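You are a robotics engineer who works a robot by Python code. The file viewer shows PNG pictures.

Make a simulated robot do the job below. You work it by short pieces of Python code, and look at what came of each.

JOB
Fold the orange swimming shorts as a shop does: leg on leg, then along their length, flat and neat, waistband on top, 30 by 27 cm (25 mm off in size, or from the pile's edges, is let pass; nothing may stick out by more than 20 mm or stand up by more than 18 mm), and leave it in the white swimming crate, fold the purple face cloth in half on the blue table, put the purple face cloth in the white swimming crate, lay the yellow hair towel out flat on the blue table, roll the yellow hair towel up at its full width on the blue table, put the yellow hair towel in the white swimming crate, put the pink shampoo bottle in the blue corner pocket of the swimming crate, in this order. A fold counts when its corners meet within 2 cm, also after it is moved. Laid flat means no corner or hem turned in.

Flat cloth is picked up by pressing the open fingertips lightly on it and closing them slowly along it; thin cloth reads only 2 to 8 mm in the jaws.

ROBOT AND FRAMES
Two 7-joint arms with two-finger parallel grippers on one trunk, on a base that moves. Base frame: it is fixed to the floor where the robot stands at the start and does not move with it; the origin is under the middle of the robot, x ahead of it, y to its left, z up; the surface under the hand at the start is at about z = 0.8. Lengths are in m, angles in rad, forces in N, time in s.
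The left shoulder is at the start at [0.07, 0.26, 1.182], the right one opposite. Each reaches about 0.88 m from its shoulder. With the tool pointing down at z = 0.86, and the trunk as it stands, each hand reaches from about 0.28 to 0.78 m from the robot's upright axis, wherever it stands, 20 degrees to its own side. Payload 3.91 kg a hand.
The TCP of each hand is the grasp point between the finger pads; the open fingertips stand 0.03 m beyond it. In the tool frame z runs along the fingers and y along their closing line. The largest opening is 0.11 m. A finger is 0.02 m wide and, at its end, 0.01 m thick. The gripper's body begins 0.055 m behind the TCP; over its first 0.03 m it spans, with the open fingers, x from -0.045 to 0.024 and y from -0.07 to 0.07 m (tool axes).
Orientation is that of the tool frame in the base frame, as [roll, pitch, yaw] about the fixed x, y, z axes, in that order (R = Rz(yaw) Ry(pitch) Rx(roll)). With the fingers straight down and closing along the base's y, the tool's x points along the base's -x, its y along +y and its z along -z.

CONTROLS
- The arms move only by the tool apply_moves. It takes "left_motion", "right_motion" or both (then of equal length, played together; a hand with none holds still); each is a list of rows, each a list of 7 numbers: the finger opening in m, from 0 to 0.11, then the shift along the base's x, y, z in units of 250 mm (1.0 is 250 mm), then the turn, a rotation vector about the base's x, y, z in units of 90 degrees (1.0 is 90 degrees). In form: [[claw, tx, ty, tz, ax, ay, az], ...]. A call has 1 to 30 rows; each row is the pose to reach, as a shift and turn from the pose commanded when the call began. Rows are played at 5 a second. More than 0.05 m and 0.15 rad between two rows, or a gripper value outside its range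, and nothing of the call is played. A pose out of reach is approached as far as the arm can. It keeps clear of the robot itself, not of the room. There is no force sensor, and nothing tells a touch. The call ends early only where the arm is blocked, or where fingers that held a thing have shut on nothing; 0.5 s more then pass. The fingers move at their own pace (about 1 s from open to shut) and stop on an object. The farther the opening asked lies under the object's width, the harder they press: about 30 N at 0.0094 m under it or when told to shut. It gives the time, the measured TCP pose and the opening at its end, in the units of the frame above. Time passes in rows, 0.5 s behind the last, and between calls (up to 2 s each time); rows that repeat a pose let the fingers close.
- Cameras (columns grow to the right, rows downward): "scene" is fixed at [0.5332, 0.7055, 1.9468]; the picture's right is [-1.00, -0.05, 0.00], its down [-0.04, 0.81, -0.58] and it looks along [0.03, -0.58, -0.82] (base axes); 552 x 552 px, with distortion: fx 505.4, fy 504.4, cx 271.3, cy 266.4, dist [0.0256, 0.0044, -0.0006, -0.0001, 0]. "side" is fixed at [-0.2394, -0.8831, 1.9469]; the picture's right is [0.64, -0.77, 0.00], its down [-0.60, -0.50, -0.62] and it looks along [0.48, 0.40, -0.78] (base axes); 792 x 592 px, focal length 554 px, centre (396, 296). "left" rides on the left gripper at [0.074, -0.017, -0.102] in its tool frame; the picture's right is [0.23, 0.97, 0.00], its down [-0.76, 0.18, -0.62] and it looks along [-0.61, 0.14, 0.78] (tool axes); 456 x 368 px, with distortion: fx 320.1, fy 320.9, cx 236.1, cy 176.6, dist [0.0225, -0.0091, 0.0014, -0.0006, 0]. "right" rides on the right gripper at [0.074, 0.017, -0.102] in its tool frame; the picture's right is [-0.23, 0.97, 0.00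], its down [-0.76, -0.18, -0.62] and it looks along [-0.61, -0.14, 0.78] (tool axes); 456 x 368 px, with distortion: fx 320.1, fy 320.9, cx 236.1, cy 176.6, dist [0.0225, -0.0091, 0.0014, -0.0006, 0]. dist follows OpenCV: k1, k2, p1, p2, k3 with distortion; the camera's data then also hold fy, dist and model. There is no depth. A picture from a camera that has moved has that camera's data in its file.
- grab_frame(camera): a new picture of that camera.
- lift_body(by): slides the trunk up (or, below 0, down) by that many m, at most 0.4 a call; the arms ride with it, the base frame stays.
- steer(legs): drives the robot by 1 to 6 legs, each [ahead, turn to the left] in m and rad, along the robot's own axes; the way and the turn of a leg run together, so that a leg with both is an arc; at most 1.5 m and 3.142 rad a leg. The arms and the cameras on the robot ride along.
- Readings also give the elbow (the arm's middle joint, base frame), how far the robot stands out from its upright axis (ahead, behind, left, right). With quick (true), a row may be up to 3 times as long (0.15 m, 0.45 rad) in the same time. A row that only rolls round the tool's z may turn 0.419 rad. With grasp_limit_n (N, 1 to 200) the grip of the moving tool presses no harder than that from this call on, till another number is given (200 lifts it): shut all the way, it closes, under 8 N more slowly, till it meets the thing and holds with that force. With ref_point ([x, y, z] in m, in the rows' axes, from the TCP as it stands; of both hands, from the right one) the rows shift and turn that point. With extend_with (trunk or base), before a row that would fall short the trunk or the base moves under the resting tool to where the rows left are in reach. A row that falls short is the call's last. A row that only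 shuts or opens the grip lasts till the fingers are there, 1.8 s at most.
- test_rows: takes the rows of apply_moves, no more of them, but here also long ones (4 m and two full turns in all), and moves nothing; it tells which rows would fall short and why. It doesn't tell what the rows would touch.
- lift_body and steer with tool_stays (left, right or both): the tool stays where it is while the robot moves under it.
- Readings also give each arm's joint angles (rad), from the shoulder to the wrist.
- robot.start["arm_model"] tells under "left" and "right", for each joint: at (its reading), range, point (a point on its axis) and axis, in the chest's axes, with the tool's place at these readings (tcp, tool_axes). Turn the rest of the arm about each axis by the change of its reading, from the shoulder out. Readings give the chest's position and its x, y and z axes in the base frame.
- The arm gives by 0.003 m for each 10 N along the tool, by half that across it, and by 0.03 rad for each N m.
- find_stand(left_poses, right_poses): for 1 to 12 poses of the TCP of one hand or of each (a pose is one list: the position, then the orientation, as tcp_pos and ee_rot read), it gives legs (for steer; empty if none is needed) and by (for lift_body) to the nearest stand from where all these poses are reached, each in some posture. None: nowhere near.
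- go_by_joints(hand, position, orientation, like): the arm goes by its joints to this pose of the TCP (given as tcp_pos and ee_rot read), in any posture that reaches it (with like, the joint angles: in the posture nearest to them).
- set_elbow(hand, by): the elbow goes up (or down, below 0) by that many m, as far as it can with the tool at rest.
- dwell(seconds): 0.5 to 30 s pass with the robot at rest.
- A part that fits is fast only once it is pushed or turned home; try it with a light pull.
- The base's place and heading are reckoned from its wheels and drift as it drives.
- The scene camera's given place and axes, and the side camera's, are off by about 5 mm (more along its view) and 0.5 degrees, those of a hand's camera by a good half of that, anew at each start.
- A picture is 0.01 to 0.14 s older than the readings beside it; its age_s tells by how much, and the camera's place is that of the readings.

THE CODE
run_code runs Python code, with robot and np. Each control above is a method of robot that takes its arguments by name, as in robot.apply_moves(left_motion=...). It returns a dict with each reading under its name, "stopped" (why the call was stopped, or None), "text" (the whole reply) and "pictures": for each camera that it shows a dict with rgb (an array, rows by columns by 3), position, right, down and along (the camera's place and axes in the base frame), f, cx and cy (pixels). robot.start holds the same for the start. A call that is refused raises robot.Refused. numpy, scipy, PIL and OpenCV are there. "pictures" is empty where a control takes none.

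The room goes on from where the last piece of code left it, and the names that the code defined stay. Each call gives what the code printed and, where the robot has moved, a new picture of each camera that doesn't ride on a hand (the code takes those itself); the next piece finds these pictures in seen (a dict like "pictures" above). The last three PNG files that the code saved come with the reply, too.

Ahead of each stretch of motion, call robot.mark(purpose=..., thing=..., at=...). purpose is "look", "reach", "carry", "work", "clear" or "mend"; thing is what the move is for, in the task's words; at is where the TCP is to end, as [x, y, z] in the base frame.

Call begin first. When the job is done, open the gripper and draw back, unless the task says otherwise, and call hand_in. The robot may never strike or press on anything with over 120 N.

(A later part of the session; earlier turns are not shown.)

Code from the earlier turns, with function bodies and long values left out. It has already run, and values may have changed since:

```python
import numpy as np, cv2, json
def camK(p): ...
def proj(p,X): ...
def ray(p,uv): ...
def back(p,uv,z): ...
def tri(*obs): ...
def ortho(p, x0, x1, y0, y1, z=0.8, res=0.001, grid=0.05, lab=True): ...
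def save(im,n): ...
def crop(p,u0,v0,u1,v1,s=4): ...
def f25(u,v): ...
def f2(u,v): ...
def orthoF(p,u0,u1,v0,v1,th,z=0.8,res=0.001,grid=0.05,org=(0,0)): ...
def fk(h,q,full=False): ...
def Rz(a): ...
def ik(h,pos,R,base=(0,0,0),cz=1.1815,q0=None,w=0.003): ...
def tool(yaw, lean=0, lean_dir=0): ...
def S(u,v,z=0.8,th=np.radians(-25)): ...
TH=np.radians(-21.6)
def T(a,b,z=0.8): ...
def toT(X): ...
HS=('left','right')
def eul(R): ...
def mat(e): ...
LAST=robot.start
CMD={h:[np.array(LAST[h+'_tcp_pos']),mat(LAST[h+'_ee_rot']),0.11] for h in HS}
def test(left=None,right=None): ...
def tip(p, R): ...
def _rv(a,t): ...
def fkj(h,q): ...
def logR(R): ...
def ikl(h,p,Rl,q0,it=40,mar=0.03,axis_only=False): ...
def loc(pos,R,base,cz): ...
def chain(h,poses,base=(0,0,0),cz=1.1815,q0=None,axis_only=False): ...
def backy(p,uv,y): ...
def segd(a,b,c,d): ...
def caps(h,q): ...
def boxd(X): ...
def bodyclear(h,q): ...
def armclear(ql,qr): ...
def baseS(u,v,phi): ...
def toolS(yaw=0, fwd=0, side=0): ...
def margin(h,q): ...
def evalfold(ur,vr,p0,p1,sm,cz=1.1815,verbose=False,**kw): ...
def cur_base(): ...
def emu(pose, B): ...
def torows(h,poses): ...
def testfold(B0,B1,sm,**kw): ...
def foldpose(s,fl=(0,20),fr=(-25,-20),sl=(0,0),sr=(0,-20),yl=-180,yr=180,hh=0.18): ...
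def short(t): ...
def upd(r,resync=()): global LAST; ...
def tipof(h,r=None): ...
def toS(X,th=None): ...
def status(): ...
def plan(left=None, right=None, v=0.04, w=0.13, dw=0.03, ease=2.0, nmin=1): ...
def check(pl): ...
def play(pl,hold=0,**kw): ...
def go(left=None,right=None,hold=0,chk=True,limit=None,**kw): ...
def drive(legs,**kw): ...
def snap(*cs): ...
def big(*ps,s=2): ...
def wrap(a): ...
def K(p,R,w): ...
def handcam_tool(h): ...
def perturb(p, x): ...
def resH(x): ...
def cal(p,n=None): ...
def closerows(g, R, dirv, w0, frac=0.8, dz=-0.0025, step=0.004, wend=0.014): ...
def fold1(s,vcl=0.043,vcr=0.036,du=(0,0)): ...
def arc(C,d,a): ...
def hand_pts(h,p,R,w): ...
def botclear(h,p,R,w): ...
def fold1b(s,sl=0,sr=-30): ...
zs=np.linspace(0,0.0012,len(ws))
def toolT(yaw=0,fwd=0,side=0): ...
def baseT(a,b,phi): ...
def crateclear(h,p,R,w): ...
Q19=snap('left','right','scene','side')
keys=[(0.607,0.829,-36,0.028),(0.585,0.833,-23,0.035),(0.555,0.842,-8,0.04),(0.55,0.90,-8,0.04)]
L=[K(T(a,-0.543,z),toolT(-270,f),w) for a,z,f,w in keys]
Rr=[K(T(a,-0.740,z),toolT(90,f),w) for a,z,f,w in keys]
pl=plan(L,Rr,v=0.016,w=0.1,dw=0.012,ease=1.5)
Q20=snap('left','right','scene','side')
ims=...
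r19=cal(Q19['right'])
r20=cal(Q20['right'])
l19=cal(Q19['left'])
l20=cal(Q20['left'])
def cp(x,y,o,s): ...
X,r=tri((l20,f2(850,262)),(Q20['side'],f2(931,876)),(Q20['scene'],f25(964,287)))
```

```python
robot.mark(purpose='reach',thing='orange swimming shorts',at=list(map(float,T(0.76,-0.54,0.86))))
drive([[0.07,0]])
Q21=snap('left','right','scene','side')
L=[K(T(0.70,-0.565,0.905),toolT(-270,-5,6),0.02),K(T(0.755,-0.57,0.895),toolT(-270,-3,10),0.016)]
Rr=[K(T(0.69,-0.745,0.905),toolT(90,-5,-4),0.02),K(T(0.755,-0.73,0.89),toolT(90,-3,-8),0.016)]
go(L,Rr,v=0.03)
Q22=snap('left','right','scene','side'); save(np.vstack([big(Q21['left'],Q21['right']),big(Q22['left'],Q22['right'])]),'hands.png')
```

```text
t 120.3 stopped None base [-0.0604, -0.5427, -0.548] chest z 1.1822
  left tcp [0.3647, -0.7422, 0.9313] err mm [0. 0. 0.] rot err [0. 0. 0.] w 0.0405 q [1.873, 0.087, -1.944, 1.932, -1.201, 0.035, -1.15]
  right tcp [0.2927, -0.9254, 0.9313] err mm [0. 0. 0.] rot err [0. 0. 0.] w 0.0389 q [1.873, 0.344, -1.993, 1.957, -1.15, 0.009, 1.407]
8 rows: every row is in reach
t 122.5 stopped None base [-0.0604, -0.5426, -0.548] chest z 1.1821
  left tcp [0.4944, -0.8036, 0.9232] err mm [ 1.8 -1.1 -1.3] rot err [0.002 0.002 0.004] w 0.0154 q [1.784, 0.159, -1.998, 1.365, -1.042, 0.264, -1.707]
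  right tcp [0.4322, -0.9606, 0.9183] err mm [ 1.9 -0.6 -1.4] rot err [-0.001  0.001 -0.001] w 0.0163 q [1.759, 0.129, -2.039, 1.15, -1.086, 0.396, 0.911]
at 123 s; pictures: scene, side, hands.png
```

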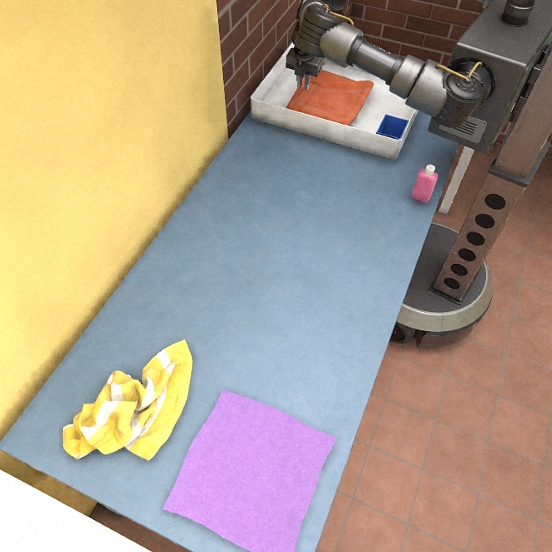

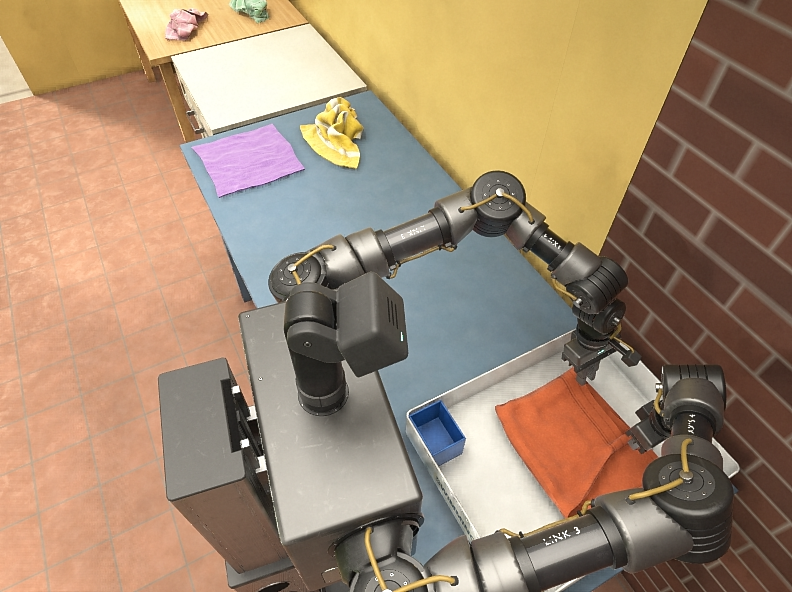

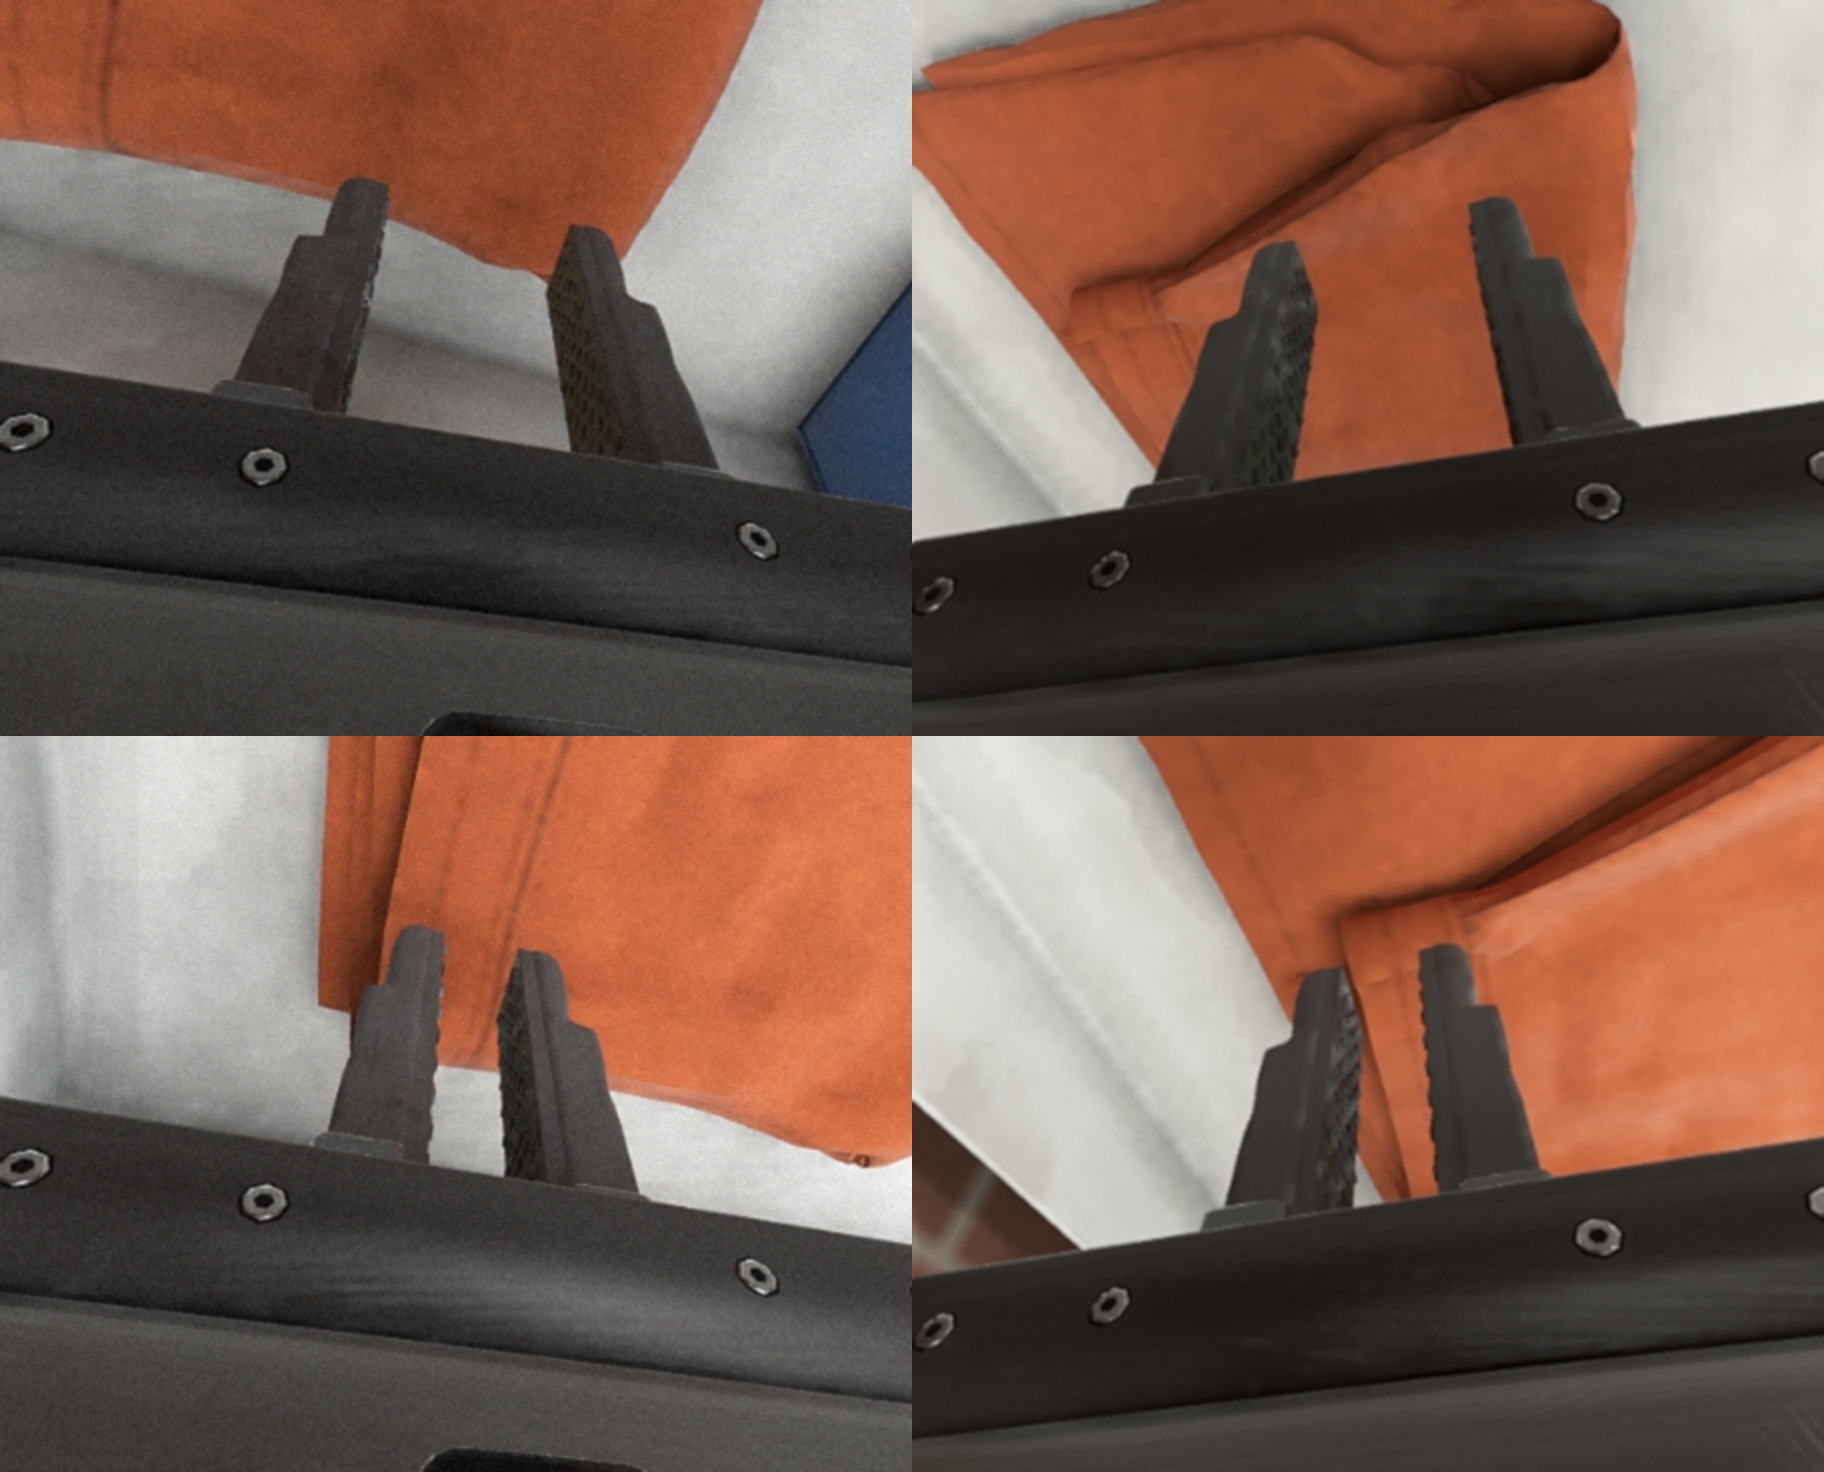

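```python
def resync():
    for h in HS: CMD[h][0]=np.array(LAST[h+'_tcp_pos']); CMD[h][1]=mat(LAST[h+'_ee_rot'])
resync()
def orange(p):
    r=p['rgb'].astype(int); m=((r[...,0]-r[...,2])>55)&((r[...,0]-r[...,1])>40)&(r[...,0]>110)
    return cv2.erode(m.astype(np.uint8),np.ones((3,3),np.uint8)).astype(np.float32)
def sweep(ps,a0,a1,b0,b1,zs,res=0.001,win=9,mask=orange,th=None,hp=5):
    th=TH if th is None else th
    As=np.arange(a1,a0,-res); Bs=np.arange(b1,b0,-res); U,V=np.meshgrid(As,Bs,indexing='ij')
    X=U*np.cos(th)-V*np.sin(th); Y=U*np.sin(th)+V*np.cos(th); sc=[]; cnt=[]
    G=[(cv2.GaussianBlur(np.log(p['rgb'].astype(np.float32).sum(2)+10),(0,0),0.8),mask(p)) for p in ps]
    bl=lambda x,s:cv2.GaussianBlur(x,(0,0),s)
    for z in zs:
        W=[]
        for p,(g,m) in zip(ps,G):
            uv=proj(p,np.stack([X,Y,np.full_like(X,z)],-1)).astype(np.float32)
            w=cv2.remap(g,uv[...,0],uv[...,1],cv2.INTER_LINEAR); mm=(cv2.remap(m,uv[...,0],uv[...,1],cv2.INTER_LINEAR)>0.99).astype(np.float32)
            w=(w-bl(w*mm,hp)/(bl(mm,hp)+1e-6))*mm; W.append((w,mm))
        s=np.zeros_like(X); n=np.zeros_like(X)
        for i in range(len(W)):
            for j in range(i):
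                mm=W[i][1]*W[j][1]; a,b=W[i][0]*mm,W[j][0]*mm; cov=bl(mm,win)
                ncc=bl(a*b,win)/np.sqrt(bl(a*a,win)*bl(b*b,win)+1e-12); ok=(cov>0.45)&(mm>0)
                s+=ncc*ok; n+=ok
        sc.append(s/np.maximum(n,1)*(n>0))
    sc=np.array(sc); return np.array(zs)[sc.argmax(0)],sc.max(0),As,Bs
import matplotlib; matplotlib.use('Agg'); import matplotlib.pyplot as plt
def showH(items,name,vmin=0.80,vmax=0.85,thr=0.45):
    fig,ax=plt.subplots(1,len(items),figsize=(9*len(items),8)); ax=np.atleast_1d(ax)
    for a,(Z,sc,As,Bs) in zip(ax,items):
        im=a.imshow(np.where(sc>thr,Z,np.nan),extent=[Bs[0],Bs[-1],As[-1],As[0]],vmin=vmin,vmax=vmax,cmap='turbo'); a.grid(alpha=.3)
    fig.colorbar(im,ax=ax,fraction=0.02); fig.savefig(name,dpi=95,bbox_inches='tight'); plt.close(fig)
zs=np.arange(0.80,0.862,0.001)
H1=sweep([cal(q[h]) for q in (Q20,Q21,Q22) for h in HS],0.54,0.84,-0.83,-0.48,zs)
showH([H1],'h1.png')
l22=cal(Q22['left']); r22=cal(Q22['right']); r21=cal(Q21['right']); l21=cal(Q21['left'])
print('hem inner corner',toT(back(l22,f2(319,269),0.808)),toT(back(l22,f2(328,2),0.808)))
print('kink far',*[(toT(X),r) for X,r in [tri((r21,f2(1072-912,292)),(r22,f2(1342-912,917-736)),(r20,f2(914-912,290)))]])
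print('inner waistband end',*[(toT(X),r) for X,r in [tri((r21,f2(1058-912,332)),(r22,f2(1288-912,985-736)))]])
print('lower hem corner',*[(toT(X),r) for X,r in [tri((r21,f2(924-912,70)),(r19,cp(76,14,(0,0),3)))]])
```

```text
Traceback (most recent call last):
  File "code44", line 28, in <module>
    import matplotlib; matplotlib.use('Agg'); import matplotlib.pyplot as plt
    ^^^^^^^^^^^^^^^^^
ModuleNotFoundError: No module named 'matplotlib'
at 123 s; pictures: none, as the robot has not moved
```

```python
def showH(items,name,vmin=0.80,vmax=0.85,thr=0.45,s=3):
    o=[]
    for Z,sc,As,Bs in items:
        im=cv2.applyColorMap(np.clip((Z-vmin)/(vmax-vmin)*255,0,255).astype(np.uint8),cv2.COLORMAP_TURBO)[...,::-1].copy()
        im[sc<thr]=(235,235,235); im=cv2.resize(im,None,fx=s,fy=s,interpolation=cv2.INTER_NEAREST)
        for i in range(10,len(As)-5,20):
            cv2.putText(im,'%.2f'%As[i],(0,i*s),0,0.4,(0,0,160),1)
            for j in range(20,len(Bs)-5,20):
                if i==10: cv2.putText(im,'%.2f'%Bs[j],(j*s-20,10),0,0.38,(0,0,160),1)
                m=sc[i-4:i+5,j-4:j+5]>thr
                if m.mean()>0.5: cv2.putText(im,'%d'%round((np.median(Z[i-4:i+5,j-4:j+5][m])-0.8)*1000),(j*s-10,i*s+5),0,0.5,(0,0,0),2)
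        o.append(im)
    save(np.hstack(o),name)
zs=np.arange(0.80,0.862,0.001)
H1=sweep([cal(q[h]) for q in (Q20,Q21,Q22) for h in HS],0.54,0.84,-0.83,-0.48,zs)
showH([H1],'h1.png')
l22=cal(Q22['left']); r22=cal(Q22['right']); r21=cal(Q21['right']); l21=cal(Q21['left'])
print('hem inner corner',toT(back(l22,f2(319,269),0.808)),toT(back(l22,f2(328,2),0.808)))
print('kink far',*[(toT(X),r) for X,r in [tri((r21,f2(1072-912,292)),(r22,f2(1342-912,917-736)),(r20,f2(914-912,290)))]])
print('inner waistband end',*[(toT(X),r) for X,r in [tri((r21,f2(1058-912,332)),(r22,f2(1288-912,985-736)))]])
print('lower hem corner',*[(toT(X),r) for X,r in [tri((r21,f2(924-912,70)),(r19,cp(76,14,(0,0),3)))]])
save(crop(Q22['side'],485,360,675,530,8),'c1.png')
```

```text
hem inner corner [ 0.806 -0.519  0.808] [ 0.813 -0.609  0.808]
kink far (array([ 0.776, -0.715,  0.828]), [0.0019158138297551209, 0.0027696533192054867, 0.0022880185435323755])
inner waistband end (array([ 0.807, -0.686,  0.815]), [0.0002499357242043942, 0.00024993572420444203])
lower hem corner (array([ 0.787, -0.803,  0.817]), [9.976899931294096e-05, 9.976899931320343e-05])
at 123 s; pictures: h1.png, c1.png
```

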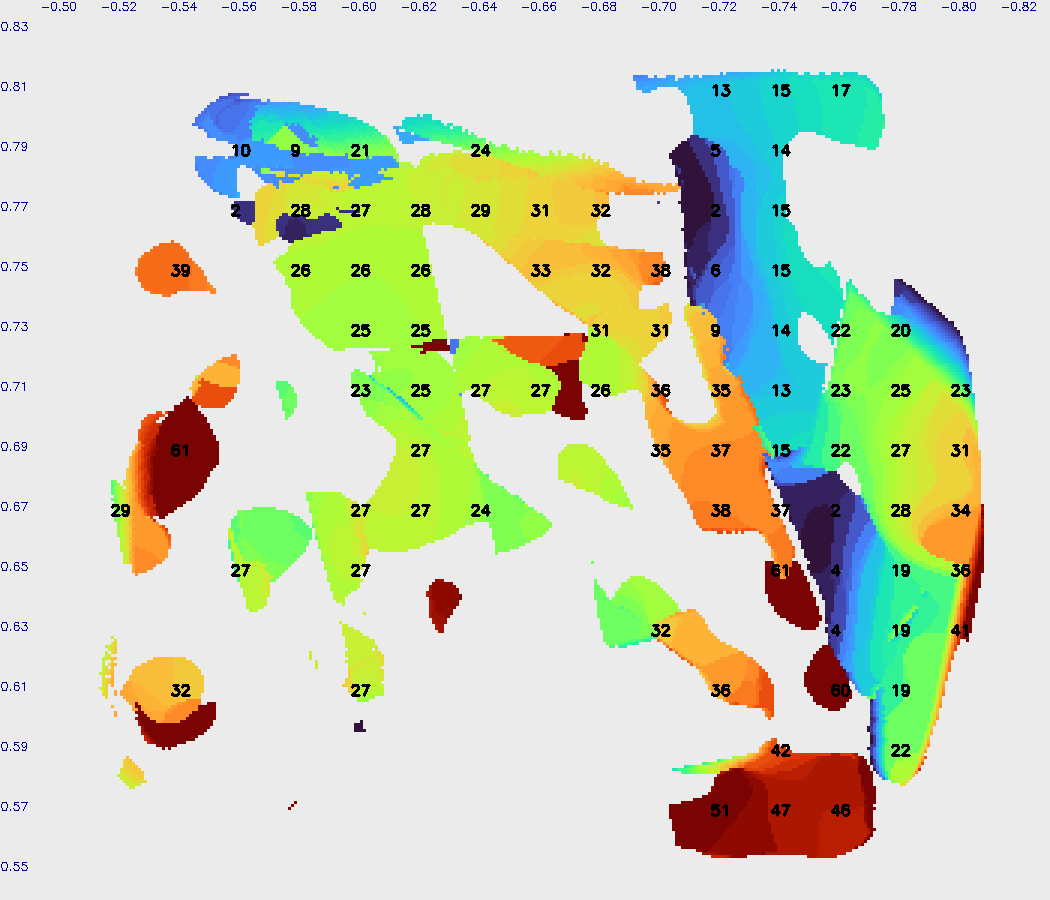

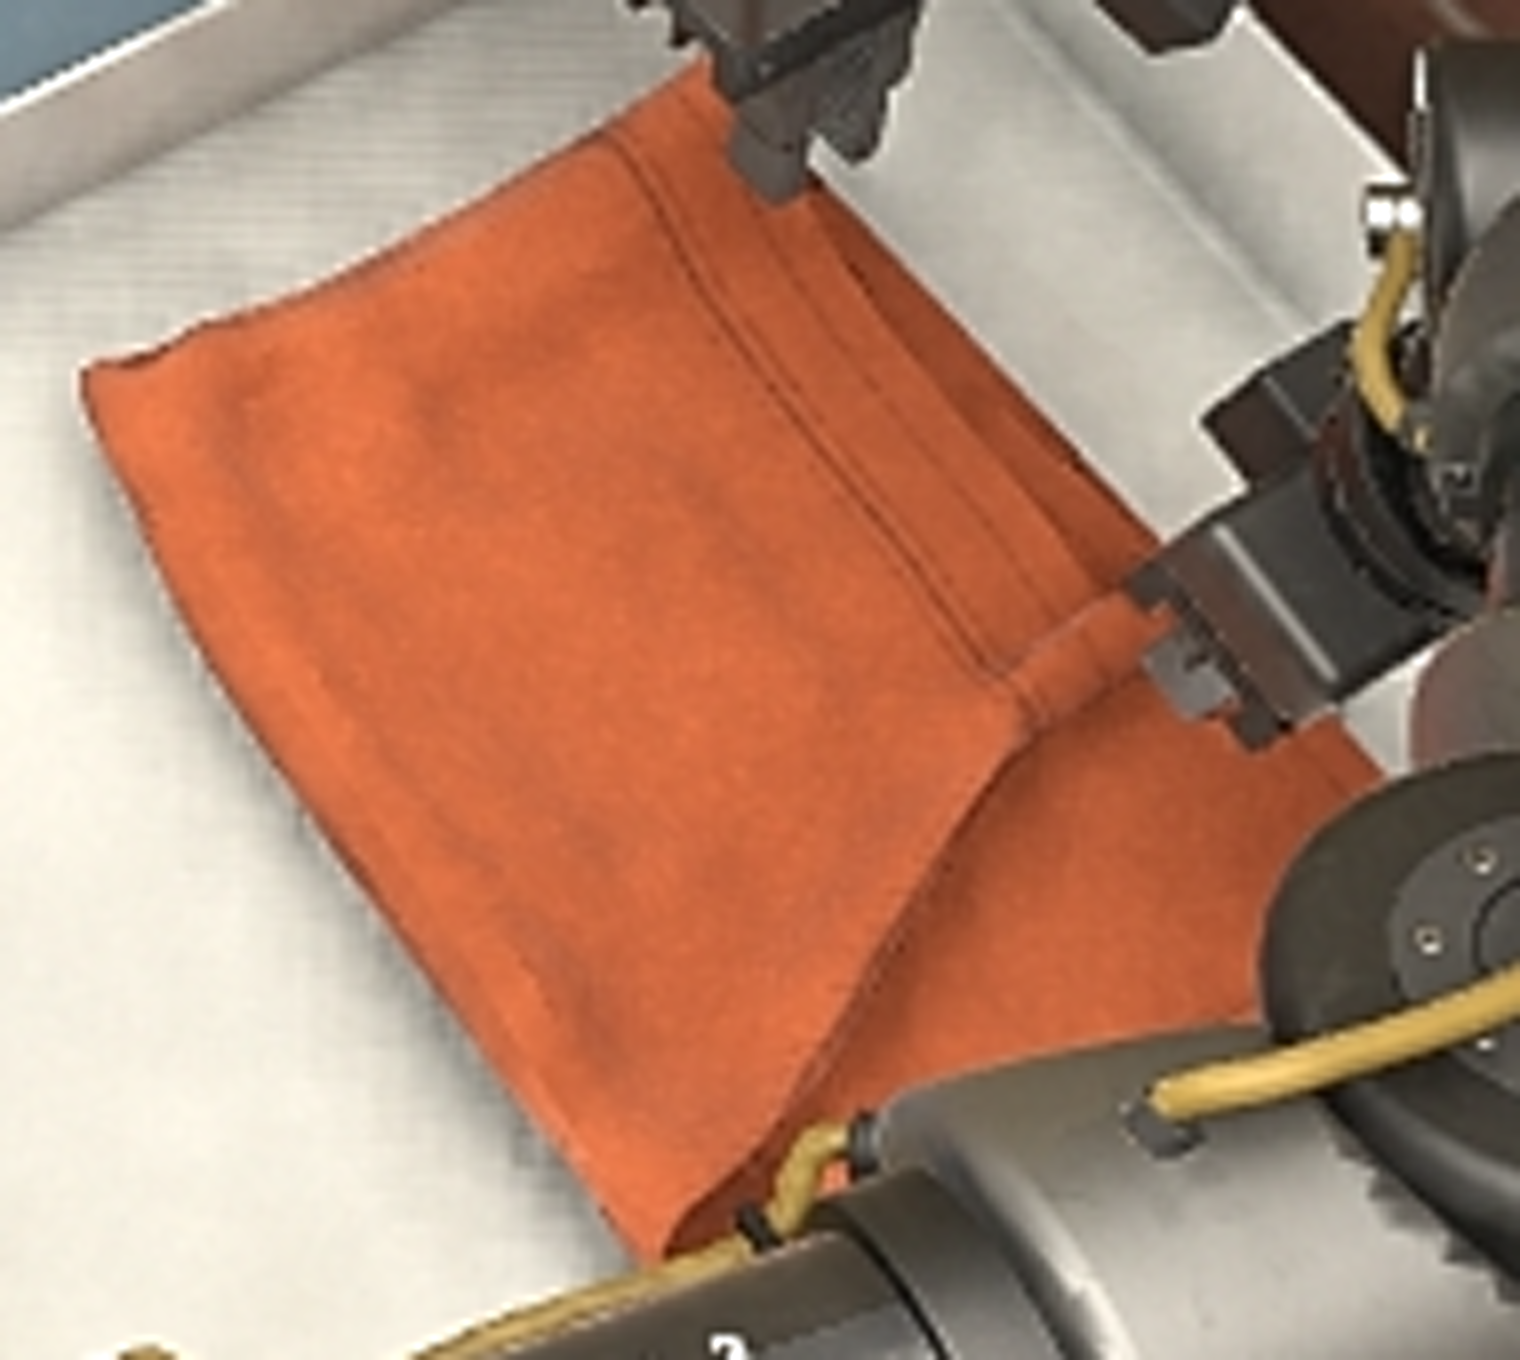

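```python
L=[K(T(0.762,-0.52,0.86),toolT(-270,0,6),0.016),K(T(0.762,-0.514,0.822),toolT(-270,0,4),0.016),K(T(0.762,-0.514,0.812),toolT(-270,0,3),0.016),K(T(0.762,-0.514,0.812),toolT(-270,0,2),0.016),K(T(0.762,-0.514,0.812),toolT(-270,0,1),0.016)]
Rr=[K(T(0.755,-0.68,0.865),toolT(90,0,-9),0.016),K(T(0.755,-0.672,0.835),toolT(90,0,-9),0.016),K(T(0.755,-0.678,0.821),toolT(90,0,-8),0.016),K(T(0.755,-0.712,0.819),toolT(90,0,-2),0.016),K(T(0.755,-0.718,0.810),toolT(90,0,0),0.016)]
robot.mark(purpose='work',thing='orange swimming shorts',at=list(map(float,L[-1][0])))
go(L,Rr,v=0.012,ease=2,hold=2)
Q23=snap('left','right'); save(big(Q23['left'],Q23['right']),'hands.png')
```

```text
16 rows: every row is in reach
t 126.2 stopped None base [-0.0604, -0.5426, -0.548] chest z 1.182
  left tcp [0.5195, -0.7576, 0.8435] err mm [0.  0.3 1.5] rot err [-0.007  0.005 -0.003] w 0.0154 q [1.672, 0.129, -2.124, 1.237, -1.059, 0.274, -1.815]
  right tcp [0.4377, -0.9447, 0.8434] err mm [0.  0.8 3.4] rot err [ 0.007 -0.001  0.002] w 0.0163 q [1.639, -0.056, -2.185, 0.932, -1.086, 0.417, 0.894]
at 126 s; pictures: scene, side, hands.png
```

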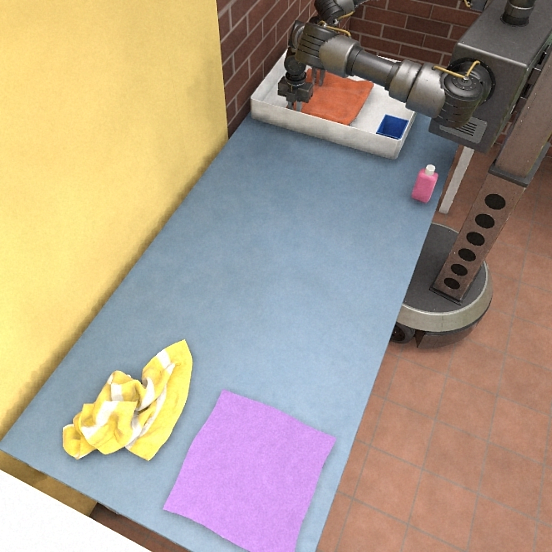

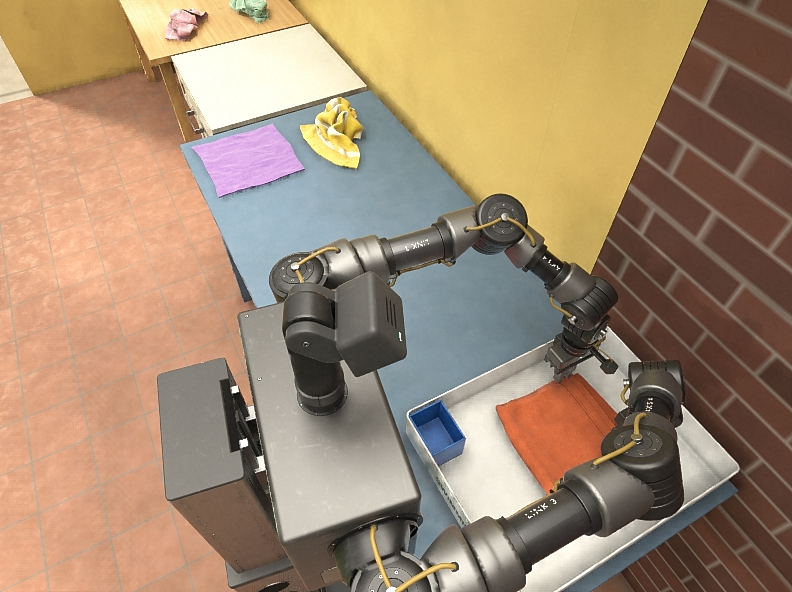

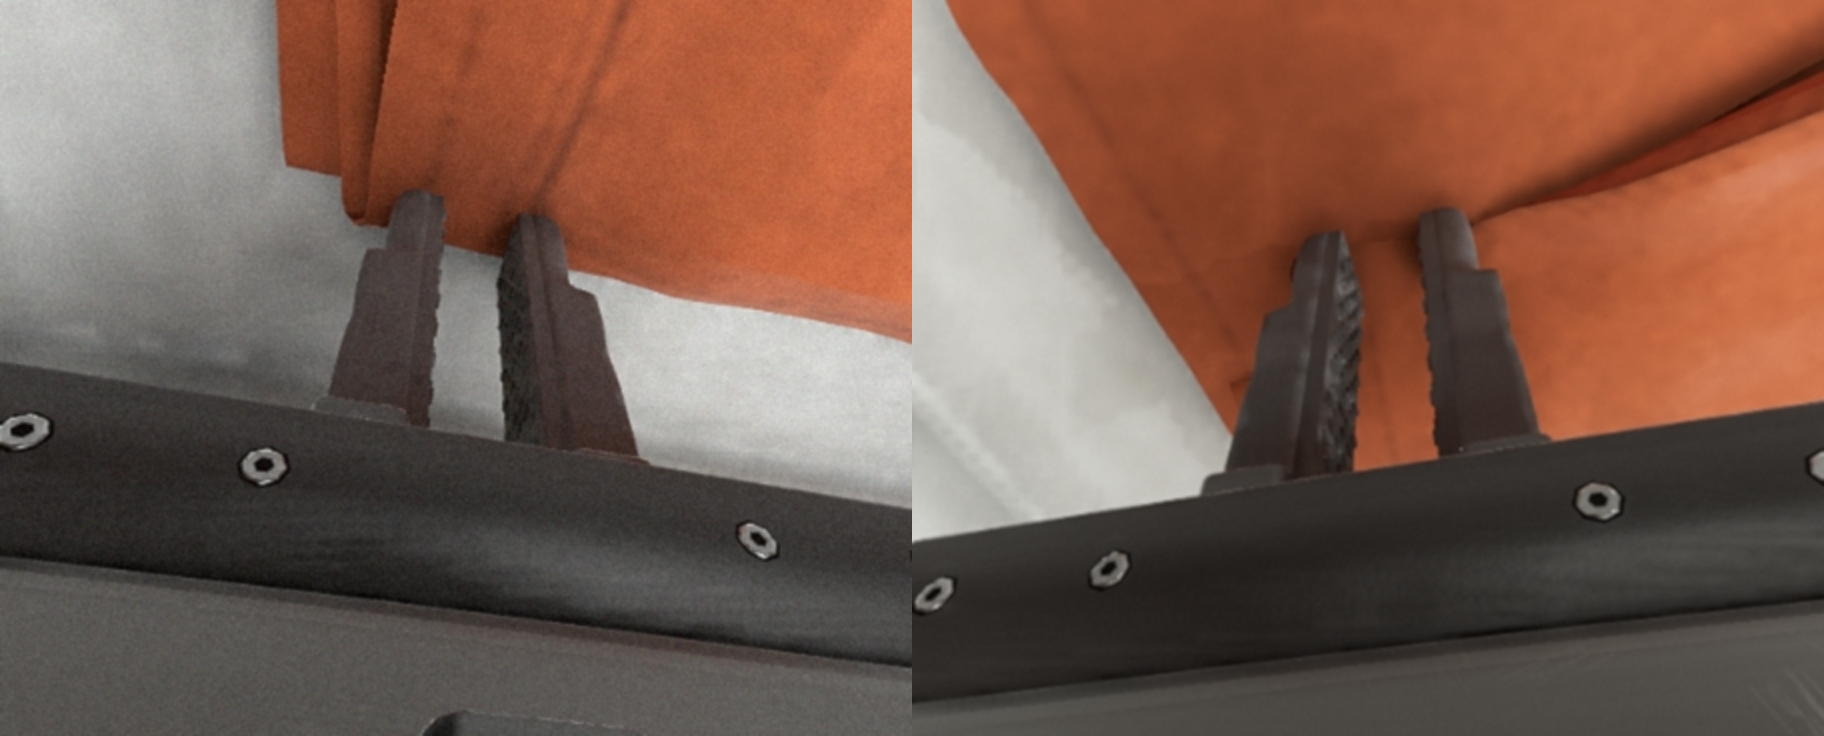

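```python
L=[K(T(0.762,-0.516,0.85),toolT(-270,0,3),0.016),K(T(0.72,-0.555,0.895),toolT(-270,-3,6),0.016)]
Rr=[K(T(0.755,-0.72,0.85),toolT(90,0,-2),0.016),K(T(0.715,-0.745,0.89),toolT(90,-3,-4),0.016)]
robot.mark(purpose='work',thing='orange swimming shorts',at=list(map(float,T(0.57,-0.6,0.85))))
go(L,Rr,v=0.025,ease=2)
Q24=snap('left','right','scene','side'); save(np.vstack([big(Q22['left'],Q22['right']),big(Q24['left'],Q24['right'])]),'hands.png')
save(np.hstack([crop(Q22['scene'],270,50,390,135,7),crop(Q24['scene'],270,50,390,135,7)]),'c1.png')
```

```text
7 rows: every row is in reach
t 128.1 stopped None base [-0.0604, -0.5426, -0.548] chest z 1.1831
  left tcp [0.4648, -0.7776, 0.9254] err mm [-0.  -0.   0.6] rot err [ 0.     0.002 -0.002] w 0.0154 q [1.817, 0.175, -1.995, 1.536, -1.089, 0.208, -1.587]
  right tcp [0.3883, -0.9575, 0.92] err mm [-0.  -0.2  0.1] rot err [ 0.006  0.002 -0.002] w 0.0163 q [1.803, 0.211, -2.037, 1.403, -1.103, 0.288, 1.044]
at 128 s; pictures: scene, side, hands.png, c1.png
```

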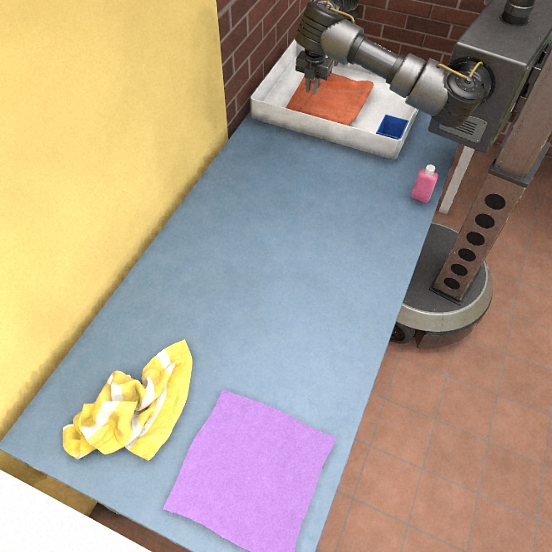

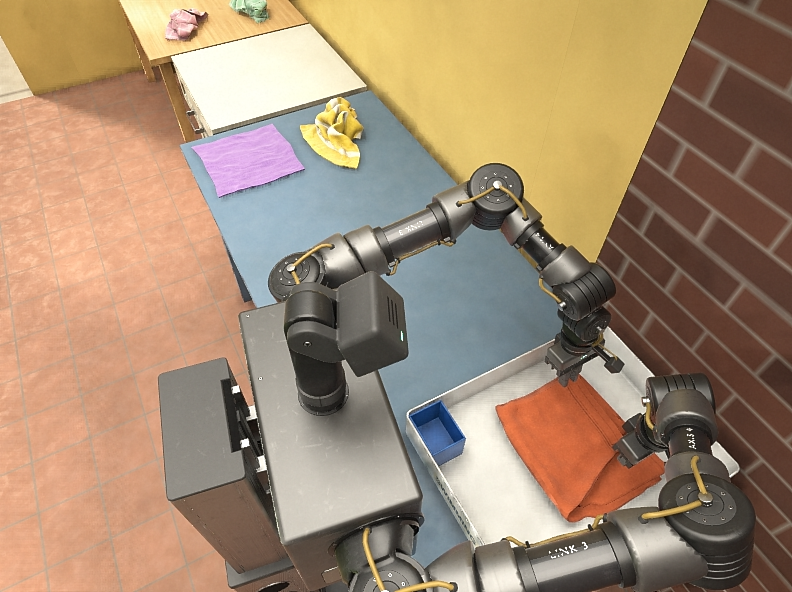

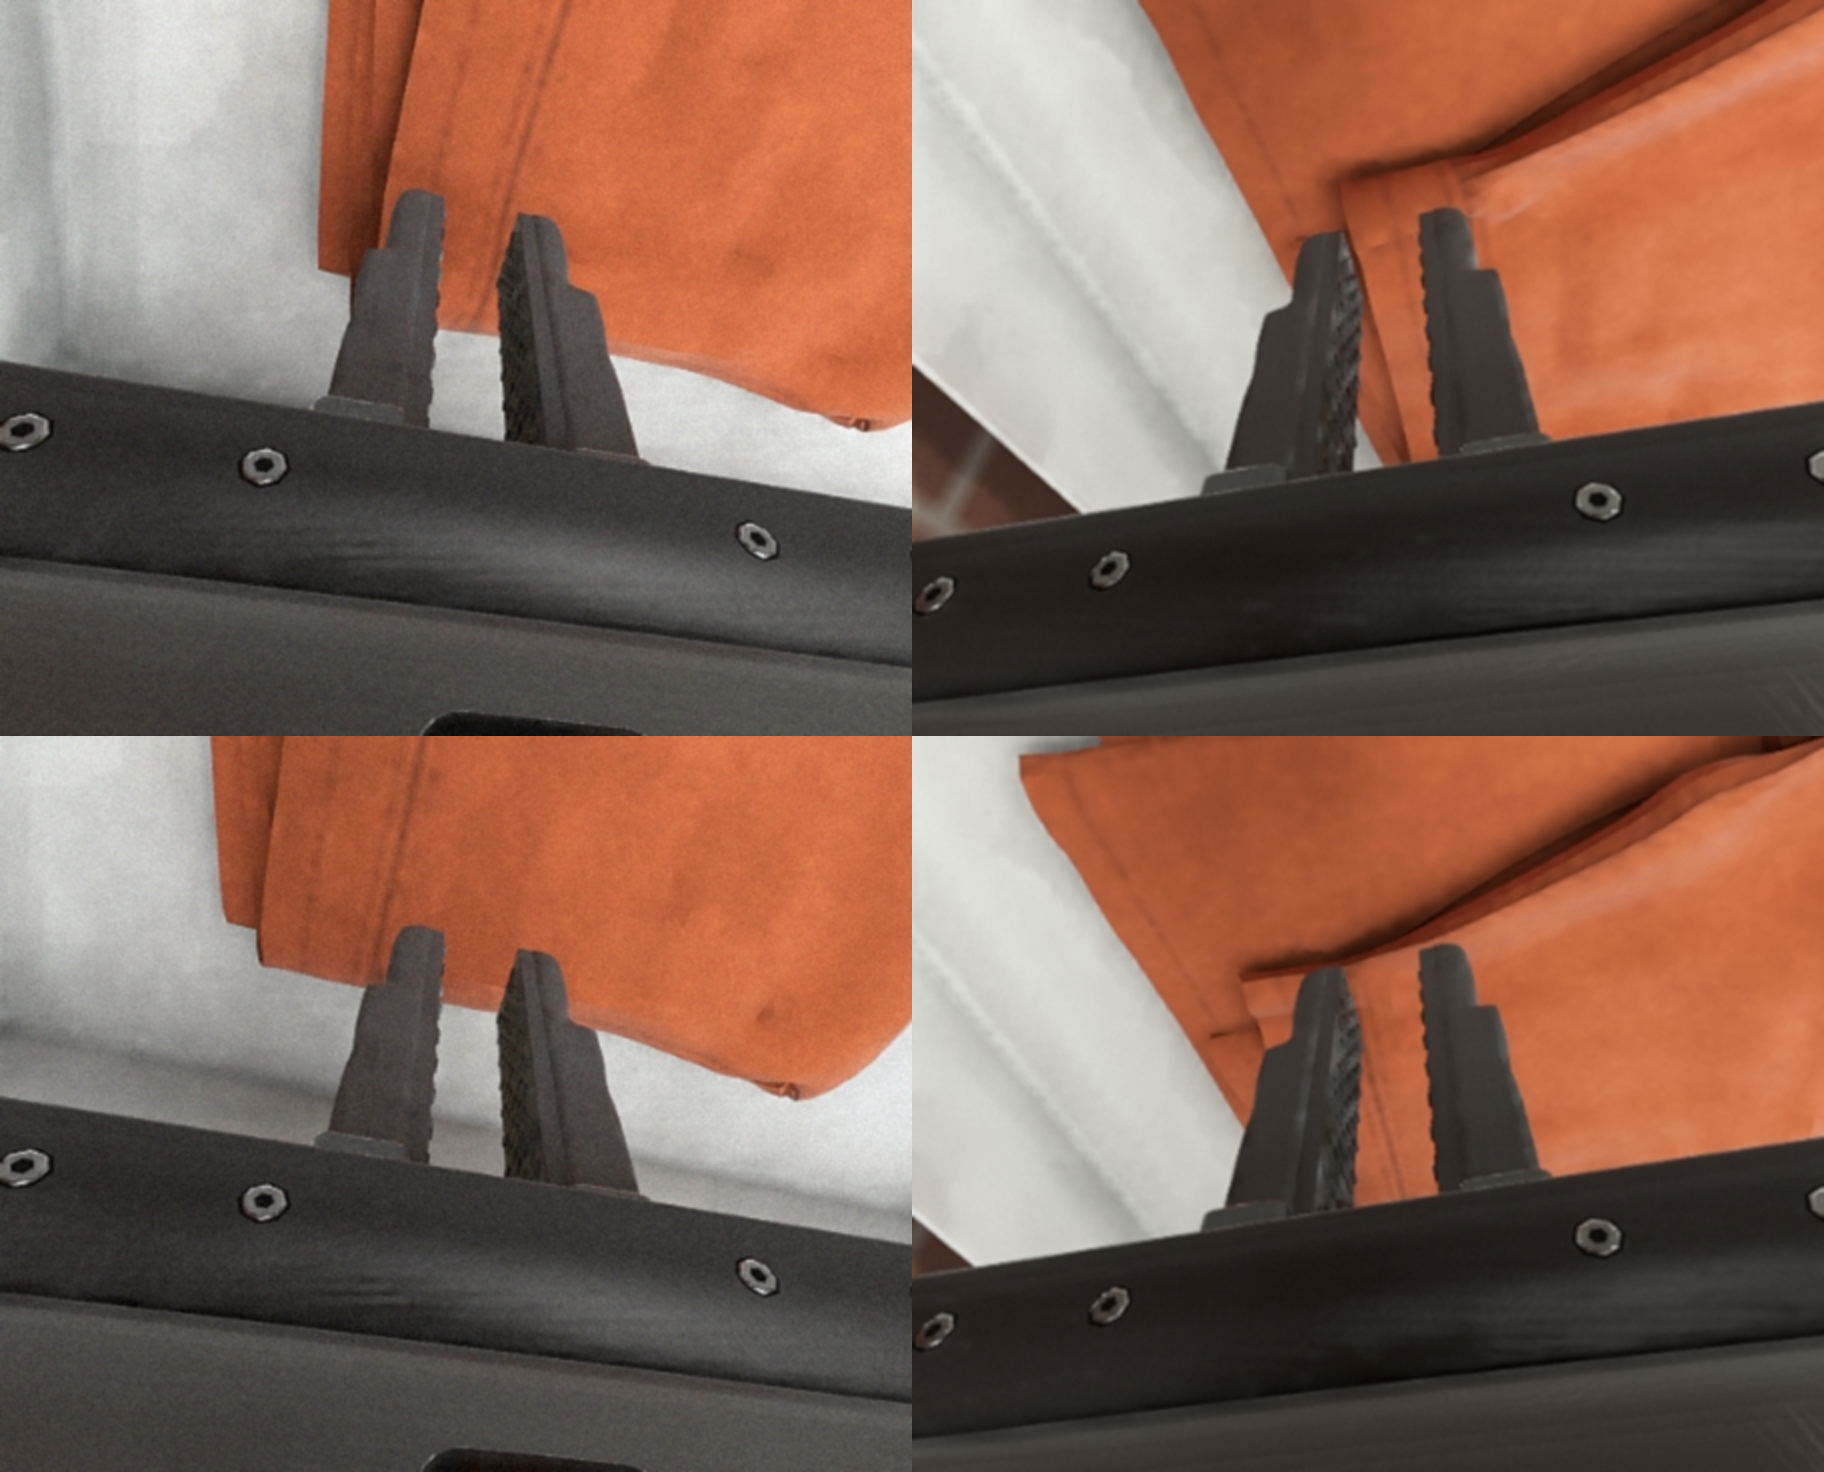

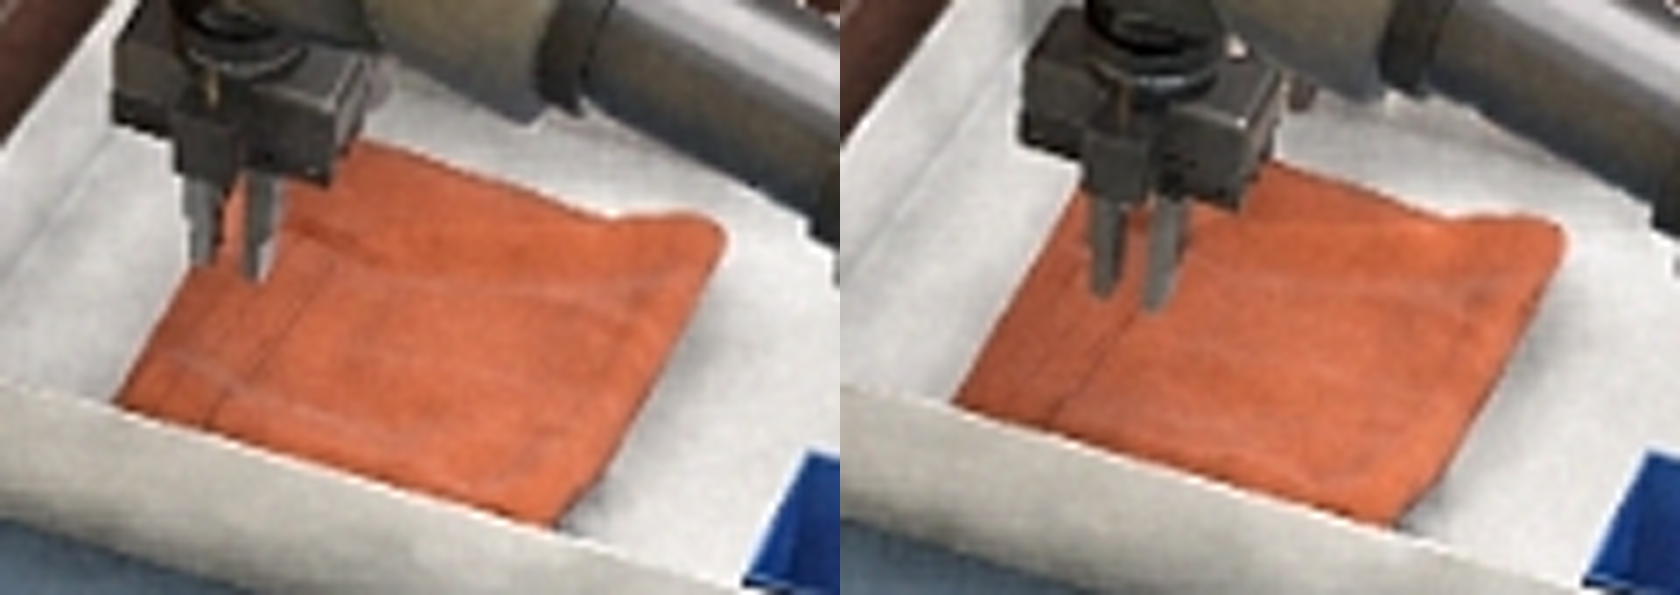

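```python
def press2(bl,br,al,ar,zl,zr,sl,sr,drag=(0.0,0.0)):
    RL=toolT(-270,0,sl); RR=toolT(90,0,sr)
    L=[K(T(al+drag[0],bl,0.858),RL,0.016),K(T(al+drag[0]*0.6,bl,0.828),RL,0.016),K(T(al,bl,zl),RL,0.016)]
    Rr=[K(T(ar+drag[1],br,0.862),RR,0.016),K(T(ar+drag[1]*0.6,br,0.828),RR,0.016),K(T(ar,br,zr),RR,0.016)]
    return L,Rr
L,Rr=press2(-0.555,-0.70,0.574,0.568,0.8095,0.808,5,-5,(0.010,0.003))
robot.mark(purpose='work',thing='orange swimming shorts',at=list(map(float,L[-1][0])))
ok=go(L,Rr,v=0.022,ease=2.5,hold=1)
Q25=snap('left','right')
if ok:
    L2,R2=press2(-0.62,-0.76,0.570,0.566,0.809,0.807,6,-4,(0.005,0.002))
    go([K(T(0.574,-0.56,0.84),toolT(-270,0,5),0.016)]+L2,[K(T(0.568,-0.705,0.845),toolT(90,0,-5),0.016)]+R2,v=0.018,ease=2.5,hold=1)
Q26=snap('left','right'); save(np.vstack([big(Q25['left'],Q25['right']),big(Q26['left'],Q26['right'])]),'hands.png')
```

```text
13 rows: every row is in reach
t 131.0 stopped None base [-0.0604, -0.5426, -0.548] chest z 1.1819
  left tcp [0.3301, -0.7253, 0.8438] err mm [-0.2 -0.4  4.4] rot err [-0.007 -0.008 -0.006] w 0.0158 q [1.663, 0.14, -1.991, 1.95, -1.077, -0.101, -1.201]
  right tcp [0.2692, -0.8623, 0.842] err mm [-0.3  0.1  4.1] rot err [ 0.002 -0.005  0.004] w 0.0163 q [1.656, 0.278, -1.998, 1.929, -1.072, -0.049, 1.435]
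12 rows: every row is in reach
t 133.8 stopped None base [-0.0604, -0.5427, -0.548] chest z 1.183
  left tcp [0.3025, -0.7836, 0.8434] err mm [-0.4 -0.2  4.6] rot err [-0.009 -0.008 -0.006] w 0.0158 q [1.642, -0.007, -1.958, 1.791, -1.079, -0.061, -1.194]
  right tcp [0.2461, -0.917, 0.8417] err mm [ 0.4 -0.1  4.8] rot err [ 0.001 -0.006 -0.004] w 0.0162 q [1.669, 0.415, -2.026, 1.962, -1.079, -0.058, 1.333]
at 134 s; pictures: scene, side, hands.png
```

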